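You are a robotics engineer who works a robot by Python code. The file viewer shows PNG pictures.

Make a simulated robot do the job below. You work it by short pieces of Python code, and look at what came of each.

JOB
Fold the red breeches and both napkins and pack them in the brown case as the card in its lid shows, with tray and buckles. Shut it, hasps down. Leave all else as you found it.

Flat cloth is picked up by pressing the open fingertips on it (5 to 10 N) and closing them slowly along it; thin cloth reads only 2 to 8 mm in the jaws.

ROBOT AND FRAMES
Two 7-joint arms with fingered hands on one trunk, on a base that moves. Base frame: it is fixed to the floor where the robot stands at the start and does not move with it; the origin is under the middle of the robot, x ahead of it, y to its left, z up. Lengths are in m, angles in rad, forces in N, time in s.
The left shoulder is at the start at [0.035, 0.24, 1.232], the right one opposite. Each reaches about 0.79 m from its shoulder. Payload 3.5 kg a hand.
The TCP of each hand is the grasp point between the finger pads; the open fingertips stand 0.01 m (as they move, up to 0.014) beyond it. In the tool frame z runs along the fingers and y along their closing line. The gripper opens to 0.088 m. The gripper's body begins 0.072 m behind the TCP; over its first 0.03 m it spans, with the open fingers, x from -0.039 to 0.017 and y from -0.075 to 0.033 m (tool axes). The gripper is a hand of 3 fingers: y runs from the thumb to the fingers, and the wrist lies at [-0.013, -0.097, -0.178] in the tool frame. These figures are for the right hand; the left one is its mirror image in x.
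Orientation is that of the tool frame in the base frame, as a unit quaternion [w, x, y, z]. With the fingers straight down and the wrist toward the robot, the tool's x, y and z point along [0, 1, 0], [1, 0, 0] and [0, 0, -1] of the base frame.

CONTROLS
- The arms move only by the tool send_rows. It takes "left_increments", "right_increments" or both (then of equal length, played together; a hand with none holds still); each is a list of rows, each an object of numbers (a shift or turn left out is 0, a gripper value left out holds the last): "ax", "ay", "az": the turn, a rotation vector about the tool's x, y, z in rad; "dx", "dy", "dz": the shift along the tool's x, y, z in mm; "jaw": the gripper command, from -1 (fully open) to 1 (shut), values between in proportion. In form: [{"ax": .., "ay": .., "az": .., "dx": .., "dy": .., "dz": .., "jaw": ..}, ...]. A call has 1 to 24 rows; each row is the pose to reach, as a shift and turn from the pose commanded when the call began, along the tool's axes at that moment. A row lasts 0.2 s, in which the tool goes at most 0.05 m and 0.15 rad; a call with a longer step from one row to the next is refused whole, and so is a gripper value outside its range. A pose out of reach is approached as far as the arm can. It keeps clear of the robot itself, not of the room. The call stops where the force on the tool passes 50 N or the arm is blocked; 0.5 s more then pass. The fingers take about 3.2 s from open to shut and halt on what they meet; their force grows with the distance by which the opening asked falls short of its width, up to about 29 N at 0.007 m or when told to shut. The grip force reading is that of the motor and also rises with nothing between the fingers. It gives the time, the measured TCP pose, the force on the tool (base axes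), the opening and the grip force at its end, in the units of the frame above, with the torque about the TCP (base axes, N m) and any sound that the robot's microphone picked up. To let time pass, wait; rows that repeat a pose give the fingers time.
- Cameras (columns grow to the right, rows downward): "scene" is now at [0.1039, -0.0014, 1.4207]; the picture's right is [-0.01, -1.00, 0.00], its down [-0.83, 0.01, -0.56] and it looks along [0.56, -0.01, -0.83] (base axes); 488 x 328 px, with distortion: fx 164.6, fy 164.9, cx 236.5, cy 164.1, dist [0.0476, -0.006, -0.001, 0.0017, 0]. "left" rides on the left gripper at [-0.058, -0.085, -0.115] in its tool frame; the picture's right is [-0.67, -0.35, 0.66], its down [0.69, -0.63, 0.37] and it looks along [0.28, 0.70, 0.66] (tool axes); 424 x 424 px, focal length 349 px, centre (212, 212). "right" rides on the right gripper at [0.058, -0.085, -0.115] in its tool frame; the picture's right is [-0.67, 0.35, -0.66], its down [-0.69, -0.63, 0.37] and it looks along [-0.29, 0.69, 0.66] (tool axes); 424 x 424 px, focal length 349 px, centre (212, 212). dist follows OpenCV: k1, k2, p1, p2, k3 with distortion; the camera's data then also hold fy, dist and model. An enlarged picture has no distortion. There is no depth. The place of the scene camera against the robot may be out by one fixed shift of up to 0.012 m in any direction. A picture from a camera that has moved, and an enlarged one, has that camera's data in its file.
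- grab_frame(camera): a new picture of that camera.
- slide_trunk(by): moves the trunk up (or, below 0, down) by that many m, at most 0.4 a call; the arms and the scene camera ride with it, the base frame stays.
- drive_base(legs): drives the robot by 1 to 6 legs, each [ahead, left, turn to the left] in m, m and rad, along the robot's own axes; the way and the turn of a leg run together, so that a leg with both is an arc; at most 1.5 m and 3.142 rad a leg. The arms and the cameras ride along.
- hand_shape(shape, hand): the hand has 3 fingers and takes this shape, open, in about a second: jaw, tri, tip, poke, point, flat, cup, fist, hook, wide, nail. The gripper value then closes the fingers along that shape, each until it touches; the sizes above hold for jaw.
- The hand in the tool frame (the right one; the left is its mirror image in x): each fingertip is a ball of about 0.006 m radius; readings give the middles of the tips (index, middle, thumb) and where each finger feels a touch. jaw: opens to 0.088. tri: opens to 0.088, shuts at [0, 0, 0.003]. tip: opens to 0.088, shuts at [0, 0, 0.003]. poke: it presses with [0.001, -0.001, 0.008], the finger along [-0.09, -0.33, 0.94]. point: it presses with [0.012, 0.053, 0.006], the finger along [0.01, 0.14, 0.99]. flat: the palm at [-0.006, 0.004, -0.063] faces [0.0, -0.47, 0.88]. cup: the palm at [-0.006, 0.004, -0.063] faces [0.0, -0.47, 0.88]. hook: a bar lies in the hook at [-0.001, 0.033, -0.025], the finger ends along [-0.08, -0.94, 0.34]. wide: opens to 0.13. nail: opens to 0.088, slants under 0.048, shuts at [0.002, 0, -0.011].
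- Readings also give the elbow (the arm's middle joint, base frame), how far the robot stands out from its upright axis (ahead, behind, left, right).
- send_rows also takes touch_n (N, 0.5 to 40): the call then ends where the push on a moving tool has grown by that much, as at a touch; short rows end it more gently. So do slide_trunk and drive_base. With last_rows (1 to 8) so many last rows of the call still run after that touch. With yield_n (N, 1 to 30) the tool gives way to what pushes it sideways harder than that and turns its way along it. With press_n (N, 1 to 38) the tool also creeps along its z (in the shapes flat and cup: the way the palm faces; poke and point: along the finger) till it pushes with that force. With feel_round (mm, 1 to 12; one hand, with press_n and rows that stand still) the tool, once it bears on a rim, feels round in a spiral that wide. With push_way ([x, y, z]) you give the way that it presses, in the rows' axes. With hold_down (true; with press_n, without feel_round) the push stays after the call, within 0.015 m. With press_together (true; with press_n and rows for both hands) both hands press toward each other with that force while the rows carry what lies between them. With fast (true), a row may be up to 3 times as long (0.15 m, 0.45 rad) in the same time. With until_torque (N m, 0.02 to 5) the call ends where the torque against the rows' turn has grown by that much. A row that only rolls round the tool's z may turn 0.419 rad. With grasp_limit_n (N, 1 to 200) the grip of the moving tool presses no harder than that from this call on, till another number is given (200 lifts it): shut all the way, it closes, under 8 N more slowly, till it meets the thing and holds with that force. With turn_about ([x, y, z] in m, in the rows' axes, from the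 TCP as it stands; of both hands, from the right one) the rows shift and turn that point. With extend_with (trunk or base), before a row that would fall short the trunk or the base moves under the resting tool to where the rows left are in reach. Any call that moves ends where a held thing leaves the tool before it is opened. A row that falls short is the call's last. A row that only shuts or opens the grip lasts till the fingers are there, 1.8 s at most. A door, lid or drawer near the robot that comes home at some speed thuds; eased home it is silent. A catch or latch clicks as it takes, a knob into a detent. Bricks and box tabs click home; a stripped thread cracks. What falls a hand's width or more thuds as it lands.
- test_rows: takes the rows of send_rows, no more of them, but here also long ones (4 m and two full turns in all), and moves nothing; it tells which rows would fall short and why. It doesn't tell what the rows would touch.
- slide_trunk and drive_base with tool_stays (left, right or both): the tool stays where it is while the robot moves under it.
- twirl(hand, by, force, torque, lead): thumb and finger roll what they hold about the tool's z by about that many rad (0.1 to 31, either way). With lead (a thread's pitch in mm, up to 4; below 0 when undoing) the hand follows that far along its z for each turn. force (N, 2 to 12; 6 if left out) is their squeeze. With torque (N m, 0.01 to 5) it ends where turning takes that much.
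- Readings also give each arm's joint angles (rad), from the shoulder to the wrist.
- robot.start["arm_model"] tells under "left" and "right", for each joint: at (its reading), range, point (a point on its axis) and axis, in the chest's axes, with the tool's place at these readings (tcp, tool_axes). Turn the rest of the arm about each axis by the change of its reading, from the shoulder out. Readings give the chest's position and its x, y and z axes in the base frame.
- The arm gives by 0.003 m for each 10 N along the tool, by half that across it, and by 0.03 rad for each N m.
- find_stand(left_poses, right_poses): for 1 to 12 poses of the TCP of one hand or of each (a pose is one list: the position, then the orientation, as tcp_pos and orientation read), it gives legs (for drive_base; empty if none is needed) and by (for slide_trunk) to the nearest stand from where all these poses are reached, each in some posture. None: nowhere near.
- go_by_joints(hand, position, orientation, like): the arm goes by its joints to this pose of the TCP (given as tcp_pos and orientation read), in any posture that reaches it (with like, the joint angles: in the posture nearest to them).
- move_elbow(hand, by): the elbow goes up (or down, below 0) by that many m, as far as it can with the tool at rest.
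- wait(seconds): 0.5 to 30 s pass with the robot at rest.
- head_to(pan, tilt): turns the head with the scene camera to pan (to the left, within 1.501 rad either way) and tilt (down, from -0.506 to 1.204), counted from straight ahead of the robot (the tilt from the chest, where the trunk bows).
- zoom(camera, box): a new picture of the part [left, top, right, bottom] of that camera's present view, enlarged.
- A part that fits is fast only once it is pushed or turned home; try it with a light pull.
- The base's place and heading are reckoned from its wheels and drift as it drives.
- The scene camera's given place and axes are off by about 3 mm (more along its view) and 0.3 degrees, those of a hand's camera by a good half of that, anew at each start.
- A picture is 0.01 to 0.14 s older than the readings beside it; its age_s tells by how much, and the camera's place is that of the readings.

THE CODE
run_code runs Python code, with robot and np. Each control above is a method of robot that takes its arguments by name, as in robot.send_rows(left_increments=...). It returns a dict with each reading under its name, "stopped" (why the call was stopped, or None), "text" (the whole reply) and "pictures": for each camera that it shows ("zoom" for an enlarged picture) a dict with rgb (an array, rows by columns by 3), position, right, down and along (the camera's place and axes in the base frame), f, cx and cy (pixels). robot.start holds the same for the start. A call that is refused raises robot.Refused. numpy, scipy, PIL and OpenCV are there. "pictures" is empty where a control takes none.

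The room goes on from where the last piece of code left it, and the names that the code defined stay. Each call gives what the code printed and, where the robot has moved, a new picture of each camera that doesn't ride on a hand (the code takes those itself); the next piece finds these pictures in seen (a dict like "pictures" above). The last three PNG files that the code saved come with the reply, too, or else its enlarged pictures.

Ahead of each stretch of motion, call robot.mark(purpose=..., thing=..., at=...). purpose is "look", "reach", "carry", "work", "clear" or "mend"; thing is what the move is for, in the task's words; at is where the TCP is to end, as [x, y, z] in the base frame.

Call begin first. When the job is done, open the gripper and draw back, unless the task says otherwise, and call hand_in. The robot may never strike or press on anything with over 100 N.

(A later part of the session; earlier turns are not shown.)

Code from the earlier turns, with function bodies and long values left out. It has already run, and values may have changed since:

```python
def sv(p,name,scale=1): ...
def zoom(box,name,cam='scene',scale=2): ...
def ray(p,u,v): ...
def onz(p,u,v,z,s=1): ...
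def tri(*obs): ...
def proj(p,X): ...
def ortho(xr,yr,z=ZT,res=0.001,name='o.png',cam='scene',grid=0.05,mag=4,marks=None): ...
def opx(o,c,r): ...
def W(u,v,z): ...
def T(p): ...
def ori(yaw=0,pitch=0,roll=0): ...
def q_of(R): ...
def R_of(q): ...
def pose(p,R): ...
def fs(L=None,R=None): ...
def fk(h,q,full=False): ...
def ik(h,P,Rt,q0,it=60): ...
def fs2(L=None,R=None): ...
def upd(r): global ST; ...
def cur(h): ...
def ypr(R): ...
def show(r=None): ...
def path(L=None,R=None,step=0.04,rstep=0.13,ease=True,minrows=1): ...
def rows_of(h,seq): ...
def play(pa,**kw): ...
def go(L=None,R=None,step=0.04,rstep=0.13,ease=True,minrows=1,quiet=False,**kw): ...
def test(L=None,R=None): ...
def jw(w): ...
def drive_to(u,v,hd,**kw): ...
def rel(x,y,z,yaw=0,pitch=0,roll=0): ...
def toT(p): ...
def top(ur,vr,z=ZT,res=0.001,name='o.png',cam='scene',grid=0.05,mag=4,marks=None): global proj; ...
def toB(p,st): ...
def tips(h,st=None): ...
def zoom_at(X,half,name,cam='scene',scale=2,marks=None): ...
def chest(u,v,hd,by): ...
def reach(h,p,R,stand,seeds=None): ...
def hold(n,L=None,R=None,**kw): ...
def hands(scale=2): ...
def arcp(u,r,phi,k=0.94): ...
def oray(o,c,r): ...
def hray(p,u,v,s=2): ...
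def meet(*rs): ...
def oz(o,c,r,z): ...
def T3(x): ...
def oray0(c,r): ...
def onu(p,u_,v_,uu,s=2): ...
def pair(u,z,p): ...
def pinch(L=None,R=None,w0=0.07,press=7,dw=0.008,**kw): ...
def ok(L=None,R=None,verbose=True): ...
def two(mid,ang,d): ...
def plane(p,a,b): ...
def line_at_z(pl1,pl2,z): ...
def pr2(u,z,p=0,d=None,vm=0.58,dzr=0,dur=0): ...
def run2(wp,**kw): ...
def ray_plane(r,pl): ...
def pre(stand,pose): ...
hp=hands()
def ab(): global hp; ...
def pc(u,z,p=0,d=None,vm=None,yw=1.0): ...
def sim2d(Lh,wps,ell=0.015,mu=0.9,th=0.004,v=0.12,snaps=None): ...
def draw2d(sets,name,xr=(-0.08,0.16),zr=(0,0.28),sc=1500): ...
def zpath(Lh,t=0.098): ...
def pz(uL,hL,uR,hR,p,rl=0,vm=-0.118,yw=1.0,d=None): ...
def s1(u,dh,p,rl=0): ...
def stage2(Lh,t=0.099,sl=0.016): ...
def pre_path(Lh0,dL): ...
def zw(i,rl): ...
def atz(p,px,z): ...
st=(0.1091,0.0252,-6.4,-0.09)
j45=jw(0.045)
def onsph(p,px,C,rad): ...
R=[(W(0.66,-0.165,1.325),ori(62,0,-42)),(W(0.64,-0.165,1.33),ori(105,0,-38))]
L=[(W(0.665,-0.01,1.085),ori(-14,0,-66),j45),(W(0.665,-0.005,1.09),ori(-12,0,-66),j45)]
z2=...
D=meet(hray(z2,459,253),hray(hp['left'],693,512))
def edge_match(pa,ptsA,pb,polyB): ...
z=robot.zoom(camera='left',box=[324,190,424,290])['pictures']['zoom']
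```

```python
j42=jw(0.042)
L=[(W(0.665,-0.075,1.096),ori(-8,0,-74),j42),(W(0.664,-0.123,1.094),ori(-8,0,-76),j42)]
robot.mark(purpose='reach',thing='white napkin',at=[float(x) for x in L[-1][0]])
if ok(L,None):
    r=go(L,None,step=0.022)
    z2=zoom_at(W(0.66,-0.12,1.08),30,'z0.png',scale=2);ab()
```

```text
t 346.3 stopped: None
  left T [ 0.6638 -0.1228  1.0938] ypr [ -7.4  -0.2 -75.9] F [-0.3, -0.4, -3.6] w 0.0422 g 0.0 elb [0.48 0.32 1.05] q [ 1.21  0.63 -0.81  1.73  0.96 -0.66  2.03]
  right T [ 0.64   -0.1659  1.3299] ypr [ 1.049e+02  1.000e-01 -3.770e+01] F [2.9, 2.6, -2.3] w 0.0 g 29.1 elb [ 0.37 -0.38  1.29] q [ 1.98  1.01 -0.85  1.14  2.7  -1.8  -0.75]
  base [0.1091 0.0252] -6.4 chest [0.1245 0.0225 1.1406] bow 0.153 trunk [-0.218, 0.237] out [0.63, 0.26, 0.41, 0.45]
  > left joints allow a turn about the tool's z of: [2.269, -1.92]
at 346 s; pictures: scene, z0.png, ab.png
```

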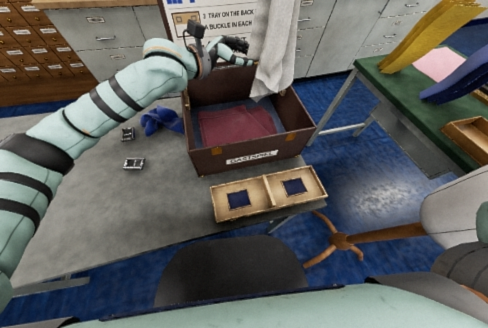

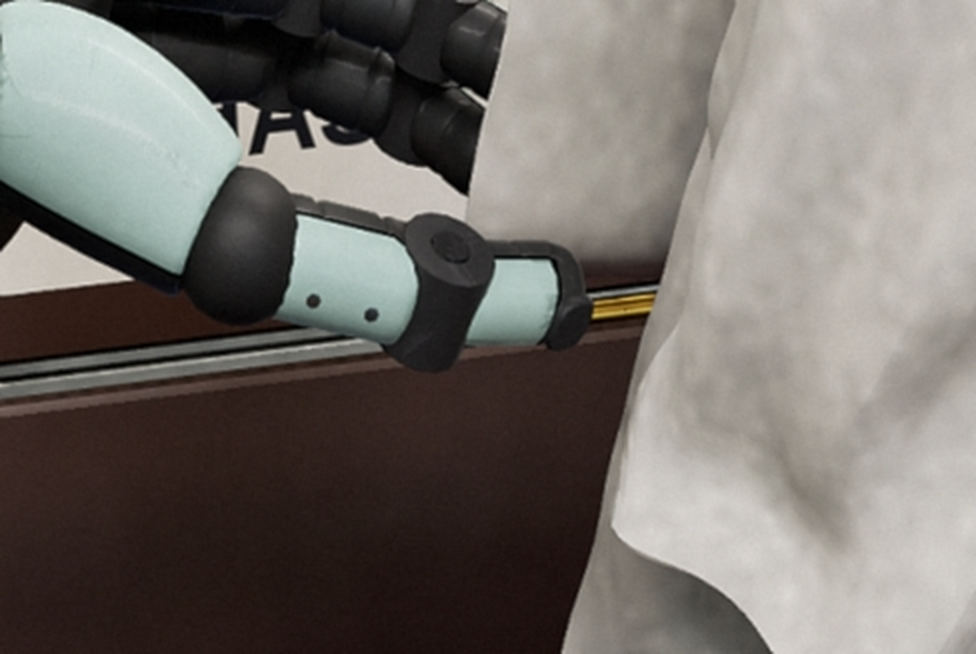

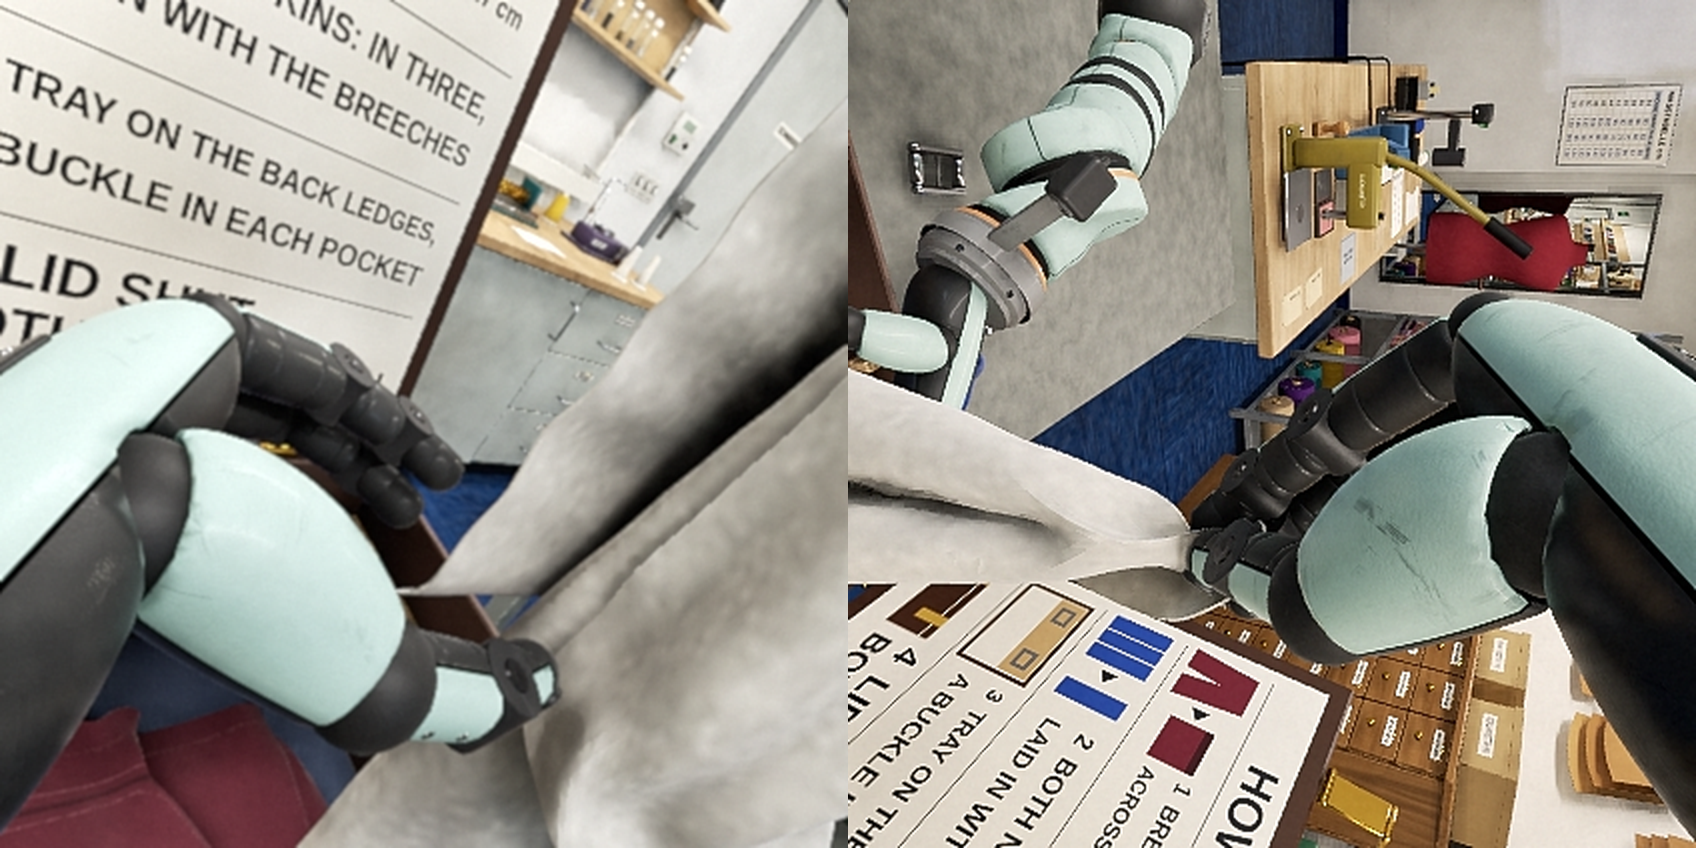

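```python
L=[(W(0.664,-0.128,1.091),ori(-8,0,-76),jw(0.02))]
r=go(L,None,step=0.003,ease=False,quiet=True)
r=hold(1,L=1)
print(r['left_fingertips'])
z2=zoom_at(W(0.66,-0.12,1.08),30,'z0.png',scale=2);ab()
```

```text
t 349.3 stopped: None
  left T [ 0.6634 -0.1288  1.092 ] ypr [ -8.3   0.3 -75.9] F [-1.8, -0.1, -2.1] w 0.0 g 29.7 elb [0.48 0.32 1.05] q [ 1.21  0.61 -0.82  1.71  0.96 -0.65  2.01]
  right T [ 0.6393 -0.166   1.3302] ypr [ 1.05e+02  1.00e-01 -3.77e+01] F [2.5, 2.4, -3.5] w 0.0 g 29.2 elb [ 0.37 -0.38  1.29] q [ 1.98  1.02 -0.85  1.14  2.7  -1.8  -0.75]
  base [0.1091 0.0252] -6.4 chest [0.1242 0.0224 1.1406] bow 0.152 trunk [-0.218, 0.237] out [0.61, 0.26, 0.4, 0.45]
  > left_mean force: [-0.83, -0.54, -3.45]
  > right_mean force: [2.79, 2.54, -2.45]
  > left joints allow a turn about the tool's z of: [2.094, -1.92]
[[-0.0056, 0.0001, 0.0028], [0.01, 0.0031, 0.0033], [0.002, 0.0007, 0.0018]]
at 351 s; pictures: scene, z0.png, ab.png
```

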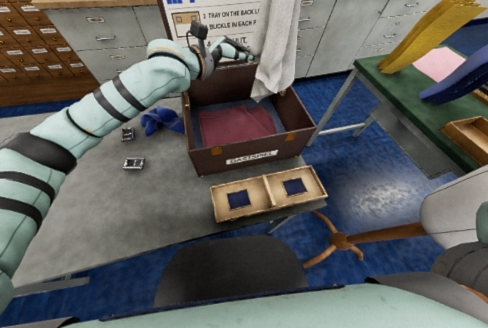

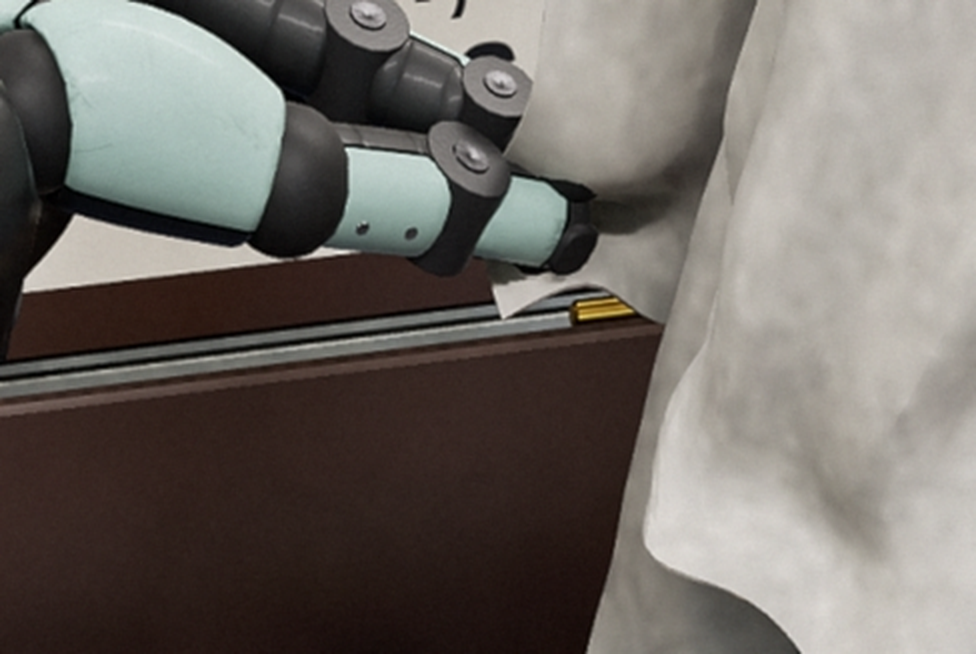

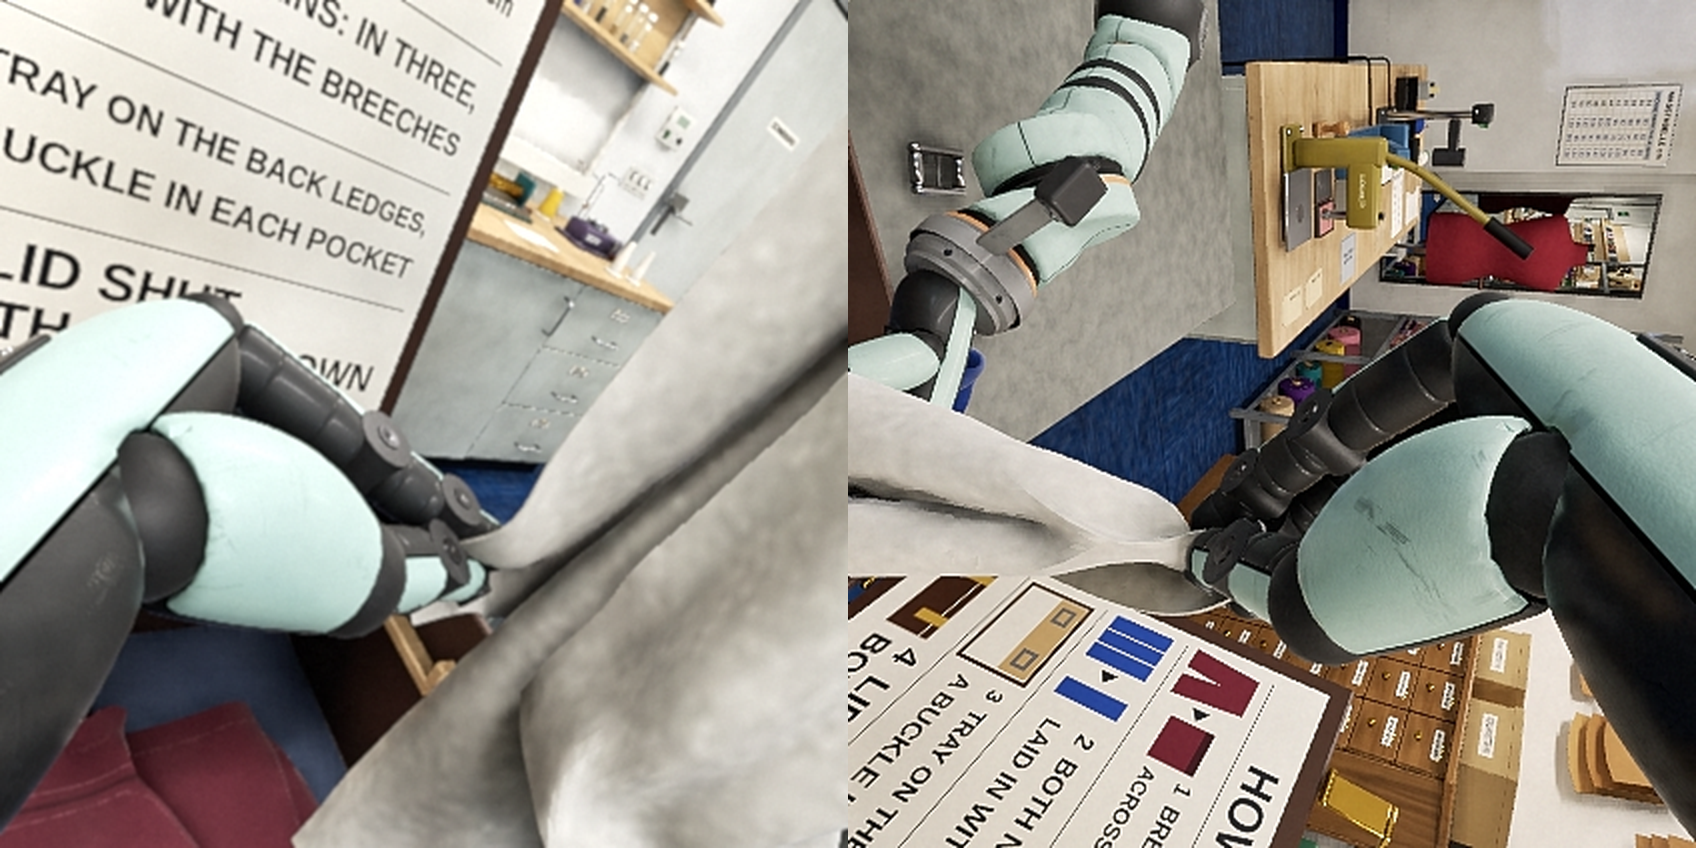

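```python
def arc(mid0,mid1,a0,a1,d,n):
    out=[]
    for t in np.linspace(0,1,n+1)[1:]:
        m=np.array(mid0)*(1-t)+np.array(mid1)*t;a=np.radians(a0+(a1-a0)*t);e=np.array([0,np.cos(a),np.sin(a)])*d/2
        out.append((m+e,m-e,t))
    return out
pl,pr_=T(cur('left')[0]),T(cur('right')[0]);m0=(pl+pr_)/2
a0=np.degrees(np.arctan2(pl[2]-pr_[2],pl[1]-pr_[1]));print(m0,a0)
L=[];R=[]
for a,b,t in arc(m0,(0.635,-0.085,1.225),a0,50,0.232,6):
    L.append((W(*a),ori(-8-10*t,14*t,-76+101*t)));R.append((W(*b),ori(105,0,-38-12*t)))
print([T(x[0]).round(3).tolist() for x in L]);print([T(x[0]).round(3).tolist() for x in R])
print(reach('left',*L[-1],st),reach('right',*R[-1],st));print(ok(L,R))
```

```text
[ 0.65135 -0.1474   1.2111 ] -81.12374347583601
[[0.649, -0.078, 1.114], [0.646, -0.034, 1.145], [0.643, -0.004, 1.187], [0.64, 0.01, 1.233], [0.638, 0.007, 1.277], [0.635, -0.01, 1.314]]
[[0.649, -0.196, 1.313], [0.646, -0.219, 1.286], [0.643, -0.228, 1.249], [0.64, -0.221, 1.208], [0.638, -0.198, 1.168], [0.635, -0.16, 1.136]]
(0.7, np.float64(0.512), 0.6, 0.111, array([0.46, 0.24, 1.33]), array([ 2.21,  0.65, -1.04,  1.41,  1.91, -2.26,  1.51])) (0.7, np.float64(0.419), 0.69, 0.208, array([ 0.35, -0.45,  1.11]), array([ 1.2 ,  1.06, -0.47,  1.83,  2.11, -1.29, -0.95]))
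True
at 352 s; pictures: scene
```

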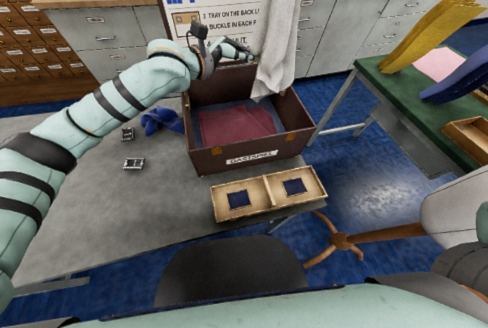

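```python
L=[];R=[]
for a,b,t in arc(m0,(0.635,-0.075,1.225),a0,50,0.232,6):
    L.append((W(*a),ori(-8-10*t,14*t,-76+101*t)));R.append((W(*b),ori(105,0,-38-12*t)))
robot.mark(purpose='mend',thing='white napkin',at=[float(x) for x in L[-1][0]])
if ok(L,R):
    r=go(L,R,step=0.03,rstep=0.12)
    z2=zoom_at(W(0.64,-0.08,1.10),90,'z0.png',scale=2);ab()
```

```text
t 356.0 stopped: None
  left T [ 6.3670e-01 -3.0000e-04  1.3124e+00] ypr [-18.4  13.8  24.8] F [0.1, -4.0, -3.3] w 0.0 g 29.4 elb [0.44 0.26 1.35] q [ 2.31  0.74 -1.22  1.46  1.95 -2.08  1.45]
  right T [ 0.6363 -0.1489  1.1363] ypr [105.    0.3 -50.4] F [3.0, 4.0, 0.7] w 0.0 g 29.3 elb [ 0.34 -0.46  1.15] q [ 1.3   1.14 -0.64  1.84  2.13 -1.12 -1.  ]
  base [0.1091 0.0252] -6.4 chest [0.1239 0.0217 1.1412] bow 0.152 trunk [-0.218, 0.237] out [0.56, 0.26, 0.33, 0.53]
  > left joints allow a turn about the tool's z of: [1.571, -1.571]
  > right joints allow a turn about the tool's z of: [3.142, -3.491]
at 357 s; pictures: scene, z0.png, ab.png
```

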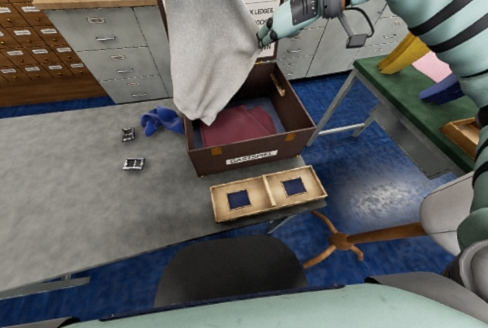

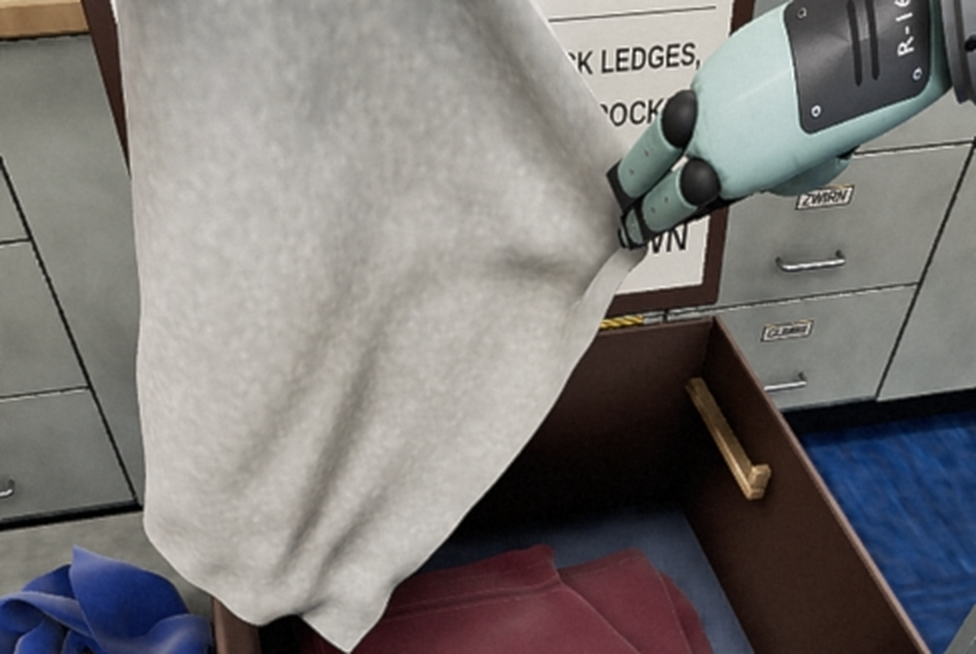

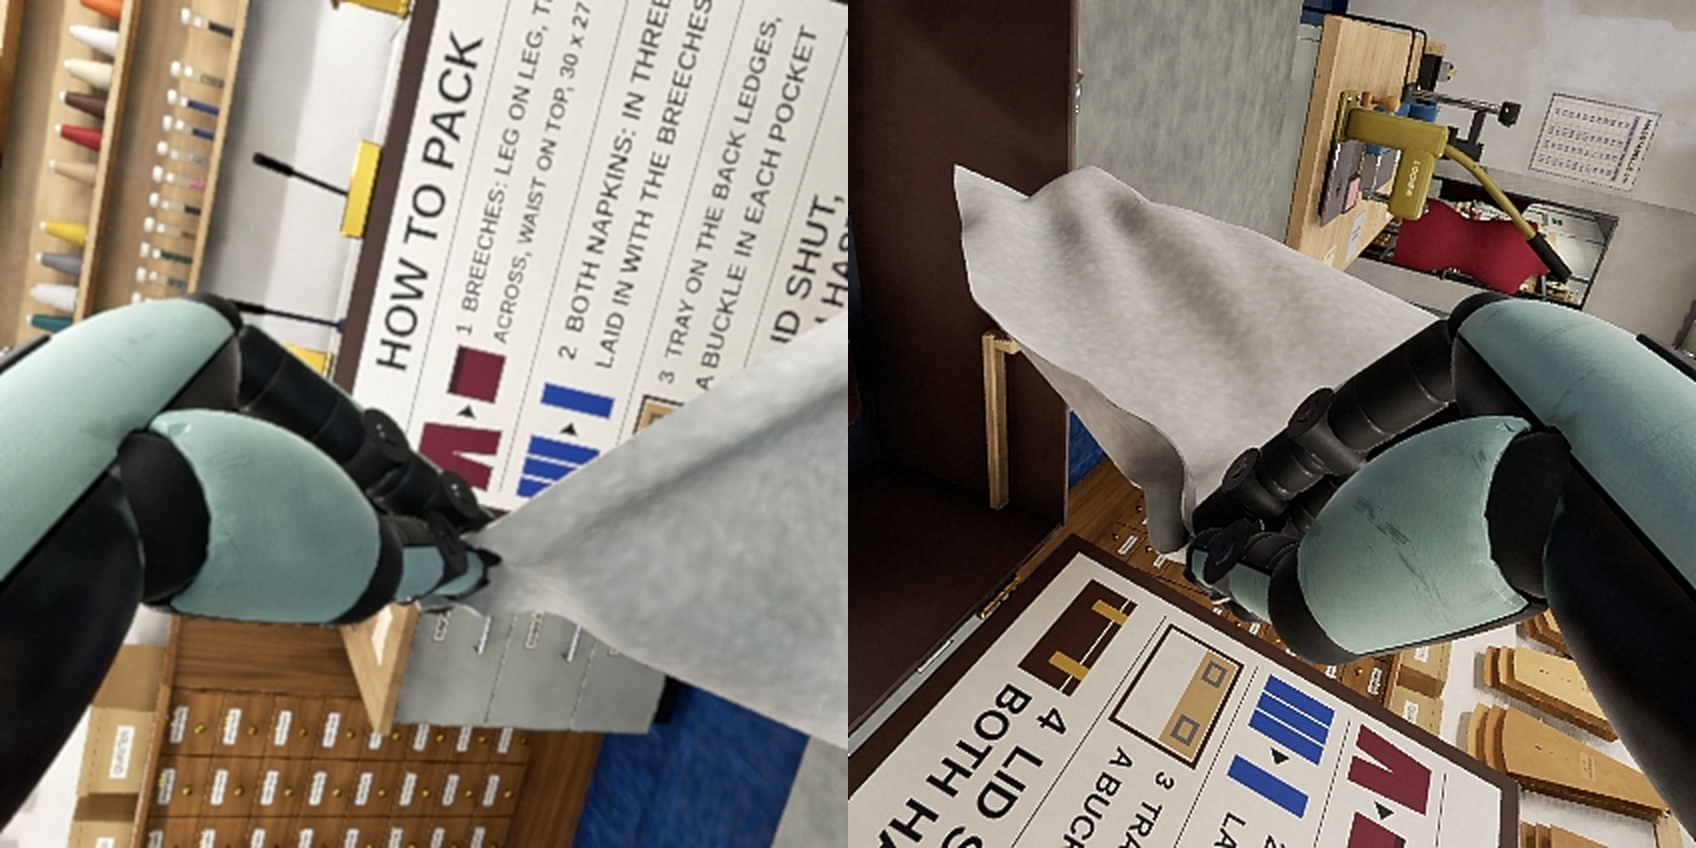

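```python
R1=[(W(0.636,-0.112,1.107),ori(105,0,-52))]
R2=[(W(0.615,-0.16,1.125),ori(92,0,-42),j42),(W(0.61,-0.185,1.13),ori(55,0,-5),j42),(W(0.615,-0.18,1.11),ori(22,0,35),j42),(W(0.625,-0.165,1.085),ori(8,0,66),j42)]
robot.mark(purpose='mend',thing='white napkin',at=[float(x) for x in R2[-1][0]])
if ok(None,R1+R2):
    go(None,R1,step=0.025,quiet=True);hold(1,R=jw(0.025))
    r=go(None,R2,step=0.03,rstep=0.14)
    z2=zoom_at(W(0.64,-0.05,1.07),60,'z0.png',scale=2);ab()
```

```text
t 360.4 stopped: None
  left T [6.3650e-01 2.0000e-04 1.3128e+00] ypr [-18.4  13.8  24.5] F [0.4, -2.1, -0.4] w 0.0 g 28.4 elb [0.44 0.26 1.35] q [ 2.31  0.74 -1.22  1.46  1.95 -2.08  1.45]
  right T [ 0.6364 -0.1122  1.1066] ypr [ 1.05e+02 -1.00e-01 -5.18e+01] F [3.4, 3.6, -2.7] w 0.0262 g 0.0 elb [ 0.35 -0.44  1.13] q [ 1.28  1.07 -0.7   1.91  1.93 -1.02 -0.92]
  base [0.1091 0.0252] -6.4 chest [0.1239 0.0221 1.1412] bow 0.152 trunk [-0.218, 0.237] out [0.56, 0.26, 0.34, 0.51]
  > left_mean force: [0.37, -2.41, -1.22]
  > right_mean force: [2.88, 2.76, -1.94]
  > right joints allow a turn about the tool's z of: [2.618, -3.665]
t 365.1 stopped: None
  left T [ 6.3640e-01 -2.0000e-04  1.3128e+00] ypr [-18.4  13.8  24.5] F [0.1, -2.5, -0.2] w 0.0 g 28.8 elb [0.44 0.26 1.35] q [ 2.31  0.74 -1.22  1.46  1.95 -2.08  1.45]
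  right T [ 0.6255 -0.1648  1.0846] ypr [ 7.8 -0.2 66. ] F [3.8, 0.1, 2.4] w 0.041 g 0.1 elb [ 0.3  -0.48  1.14] q [ 1.18  1.31 -0.93  1.78  2.53 -0.62  0.59]
  base [0.1091 0.0252] -6.4 chest [0.124  0.0217 1.1403] bow 0.153 trunk [-0.218, 0.237] out [0.6, 0.26, 0.33, 0.55]
  > right joints allow a turn about the tool's z of: [1.745, -1.571]
at 365 s; pictures: scene, z0.png, ab.png
```

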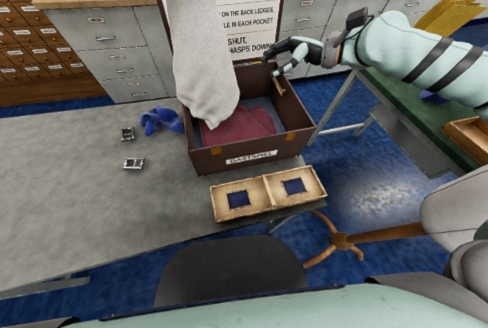

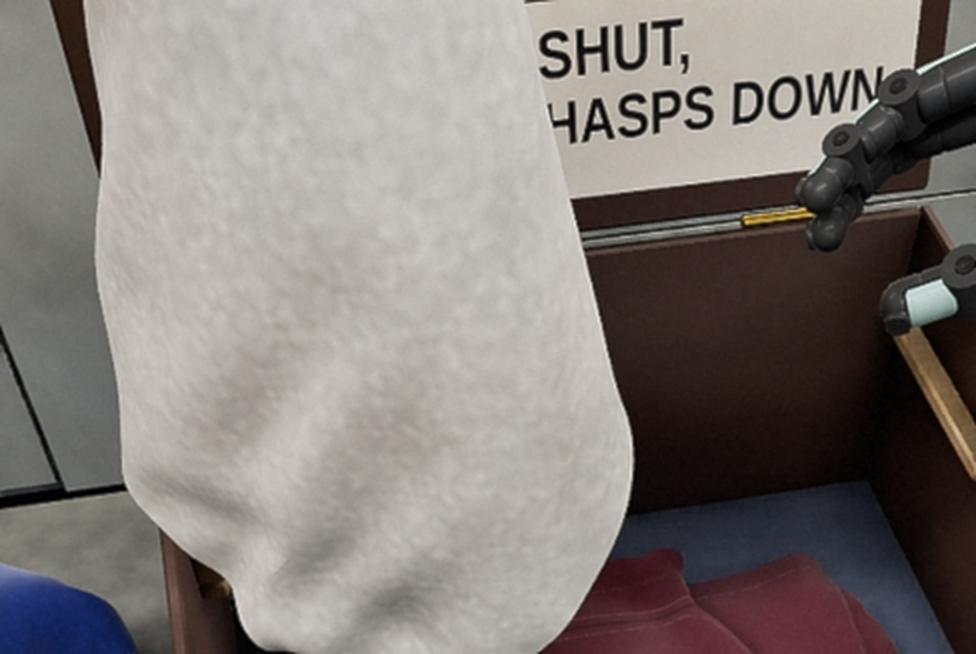

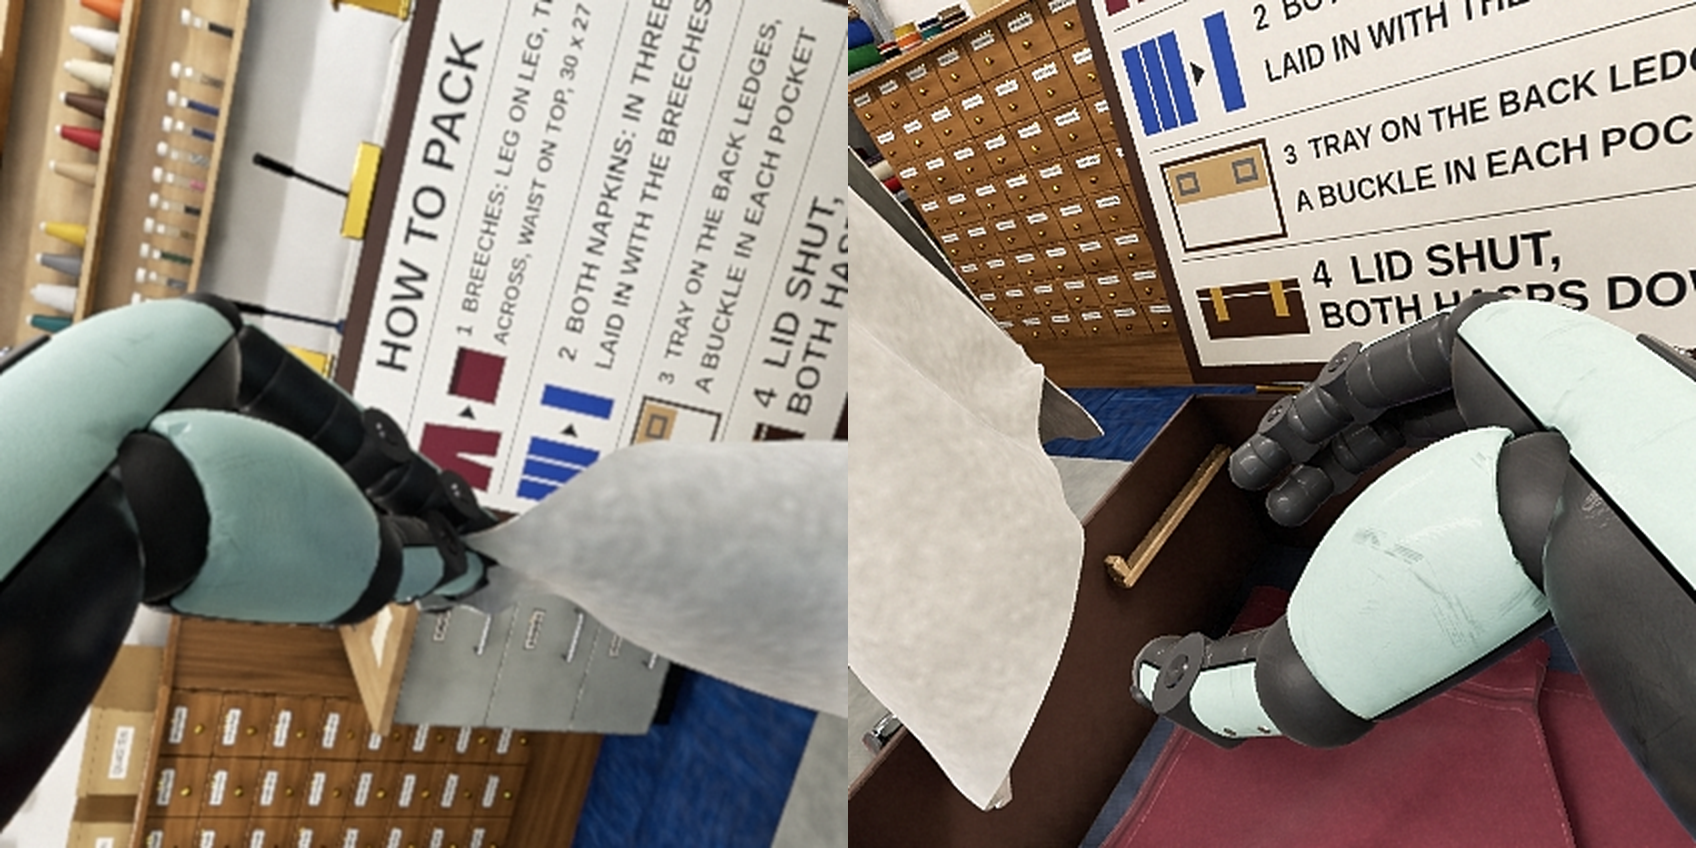

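```python
Dp=T(cur('left')[0])
for px in ((1041-848,368),(1103-848,435),(1083-848,540)):
    for rad in (0.255,0.27,0.29): print(px,rad,onsph(hp['right'],px,Dp,rad))
print(meet(hray(z2,633,450),hray(hp['right'],1083-848,540)))
z=robot.zoom(camera='right',box=[0,90,170,260])['pictures']['zoom'];sv(z,'z.png',2)
for yw in (-60,-90,-120,-140):
    for p_,rl in ((0,25),(10,40),(-10,40)):
        print(yw,p_,rl,reach('left',W(0.63,-0.02,1.32),ori(yw,p_,rl),st))
```

```text
(193, 368) 0.255 [array([ 0.588, -0.199,  1.161]), array([0.719, 0.015, 1.072])]
(193, 368) 0.27 [array([ 0.575, -0.221,  1.17 ]), array([0.732, 0.037, 1.063])]
(193, 368) 0.29 [array([ 0.559, -0.246,  1.18 ]), array([0.748, 0.062, 1.052])]
(255, 435) 0.255 [array([ 0.598, -0.187,  1.143]), array([ 0.679, -0.06 ,  1.069])]
(255, 435) 0.27 [array([ 0.579, -0.216,  1.16 ]), array([ 0.698, -0.032,  1.052])]
(255, 435) 0.29 [array([ 0.56 , -0.245,  1.178]), array([ 0.717, -0.002,  1.034])]
(235, 540) 0.255 [array([ 0.606, -0.149,  1.108]), array([ 0.616, -0.128,  1.093])]
(235, 540) 0.27 [array([ 0.578, -0.207,  1.149]), array([ 0.645, -0.071,  1.052])]
(235, 540) 0.29 [array([ 0.559, -0.244,  1.175]), array([ 0.663, -0.034,  1.026])]
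(array([ 0.6279, -0.087 ,  1.0488]), [0.0167, 0.0167])
-60 0 25 (0.7, np.float64(0.532), 0.44, 0.108, array([0.49, 0.21, 1.26]), array([ 1.98,  0.47, -0.46,  1.28,  1.95, -2.43,  0.87]))
-60 10 40 (0.7, np.float64(0.479), 0.62, 0.123, array([0.5 , 0.23, 1.23]), array([ 1.86,  0.52, -0.46,  1.59,  1.68, -2.24,  0.68]))
-60 -10 40 (0.7, np.float64(0.534), 0.66, 0.106, array([0.44, 0.23, 1.35]), array([ 2.31,  0.64, -1.15,  1.29,  2.04, -2.04,  0.71]))
-90 0 25 (0.7, np.float64(0.542), 0.44, 0.11, array([0.5 , 0.21, 1.24]), array([ 1.89,  0.41, -0.21,  1.21,  2.08, -2.42,  0.37]))
-90 10 40 (0.7, np.float64(0.489), 0.7, 0.157, array([0.45, 0.35, 1.32]), array([ 2.14,  1.  , -1.12,  1.55,  2.16, -1.18, -0.23]))
-90 -10 40 (0.7, np.float64(0.513), 0.71, 0.132, array([0.45, 0.29, 1.34]), array([ 2.26,  0.83, -1.16,  1.42,  2.13, -1.6 ,  0.06]))
-120 0 25 (np.float64(0.66), np.float64(0.577), 0.36, 0.115, array([0.49, 0.23, 1.27]), array([ 1.98,  0.53, -0.44,  0.94,  2.5 , -2.24, -0.26]))
-120 10 40 (0.7, np.float64(0.537), 0.44, 0.145, array([0.5 , 0.29, 1.23]), array([ 1.81,  0.69, -0.47,  1.24,  2.42, -1.78, -0.6 ]))
-120 -10 40 (0.7, np.float64(0.527), 0.64, 0.133, array([0.49, 0.27, 1.26]), array([ 1.92,  0.67, -0.55,  1.31,  2.23, -1.94, -0.35]))
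-140 0 25 None
-140 10 40 (np.float64(0.57), np.float64(0.581), 0.27, 0.111, array([0.5 , 0.2 , 1.23]), array([ 1.86,  0.36,  0.06,  0.88,  2.59, -2.55, -0.46]))
-140 -10 40 (0.7, np.float64(0.554), 0.42, 0.127, array([0.5 , 0.25, 1.25]), array([ 1.9 ,  0.58, -0.4 ,  1.12,  2.45, -2.14, -0.61]))
at 365 s; pictures: z.png
```

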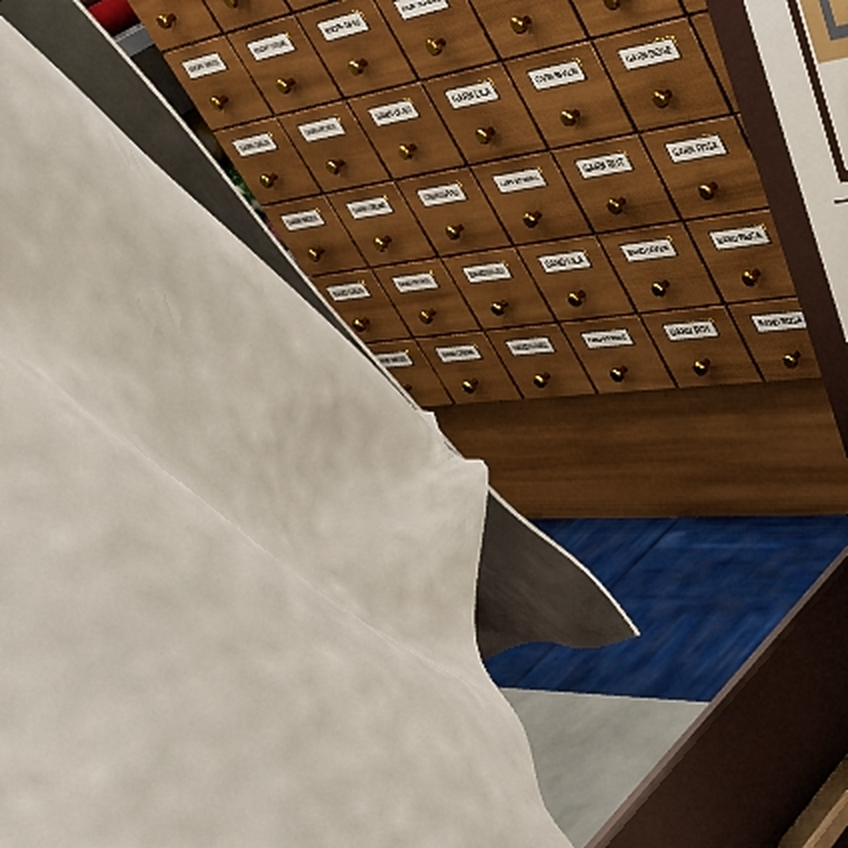

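```python
L=[(W(0.64,-0.005,1.32),ori(-62,6,34)),(W(0.645,-0.005,1.325),ori(-108,0,40))]
robot.mark(purpose='mend',thing='white napkin',at=[float(x) for x in L[-1][0]])
if ok(L,None):
    r=go(L,None,step=0.03,rstep=0.11)
    z2=zoom_at(W(0.64,-0.04,1.08),55,'z0.png',scale=2);ab()
```

```text
t 369.4 stopped: None
  left T [ 0.645  -0.0034  1.3248] ypr [-108.4   -0.5   40. ] F [-0.4, -2.1, -2.2] w 0.0 g 29.0 elb [0.49 0.3  1.26] q [ 1.9   0.76 -0.58  1.34  2.21 -1.78 -0.33]
  right T [ 0.6255 -0.1649  1.0847] ypr [ 7.9 -0.1 65.8] F [2.3, 0.2, 3.6] w 0.041 g 0.0 elb [ 0.3  -0.48  1.14] q [ 1.18  1.31 -0.93  1.78  2.53 -0.62  0.59]
  base [0.1091 0.0252] -6.4 chest [0.1244 0.022  1.1403] bow 0.153 trunk [-0.218, 0.237] out [0.6, 0.26, 0.39, 0.55]
  > left joints allow a turn about the tool's z of: [0.873, -2.443]
at 371 s; pictures: scene, z0.png, ab.png
```

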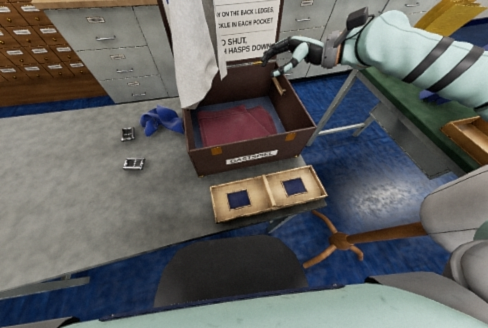

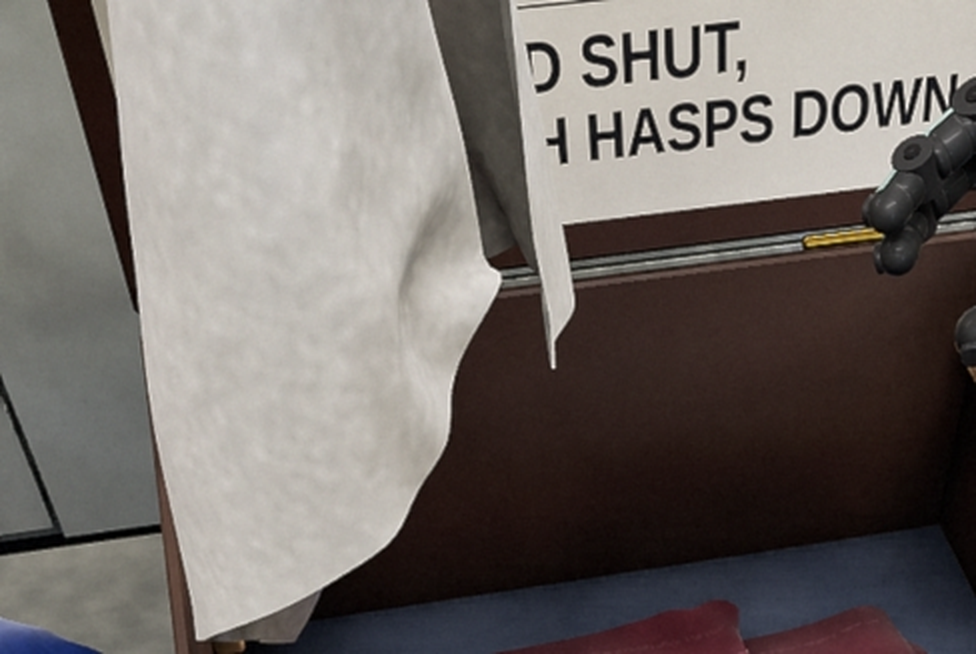

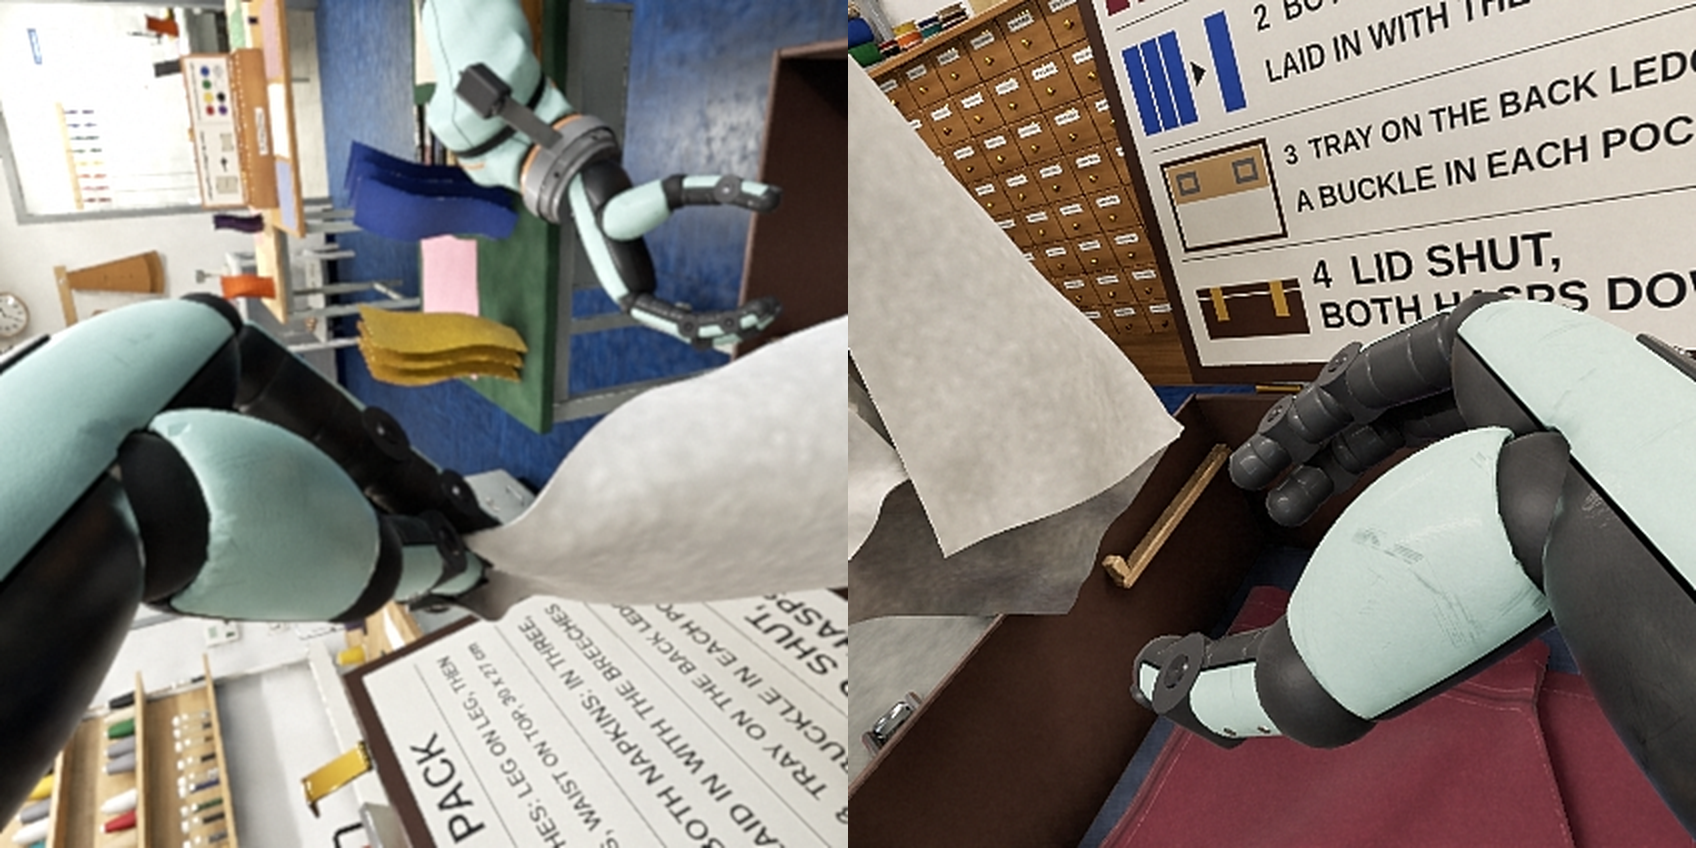

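```python
Dp=T(cur('left')[0])
for nm,a,b in (('C',(553,368),(948-848,557)),('Cfold',(575,305),(1183-848,428)),('A',(500,280),(908-848,480))):
    m=meet(hray(z2,*a),hray(hp['right'],*b));print(nm,m,np.linalg.norm(m[0]-Dp).round(3))
edge_match(z2,[(500,280),(483,255),(470,330),(450,400)],hp['right'],[(0,400),(40,440),(60,480),(35,500),(25,535),(0,562)])
z=robot.zoom(camera='right',box=[0,170,130,300])['pictures']['zoom'];sv(z,'z.png',2)
z3=zoom_at(W(0.63,-0.04,1.08),22,'z0.png',scale=2)
```

```text
C (array([ 0.6152, -0.0545,  1.0774]), [0.003, 0.003]) 0.254
Cfold (array([ 0.7019, -0.073 ,  1.0488]), [0.0043, 0.0043]) 0.29
A (array([ 0.624 , -0.0428,  1.0982]), [0.0017, 0.0017]) 0.231
(500, 280) (array([ 0.6241, -0.0424,  1.1001]), [0.0001, 0.0001])
(483, 255) (array([ 0.6267, -0.0389,  1.1053]), [0.0001, 0.0001])
(470, 330) (array([ 0.6166, -0.033 ,  1.0927]), [0.0, 0.0])
(450, 400) (array([ 0.6049, -0.0251,  1.0823]), [0.0, 0.0])
at 372 s; pictures: z.png, z0.png
```

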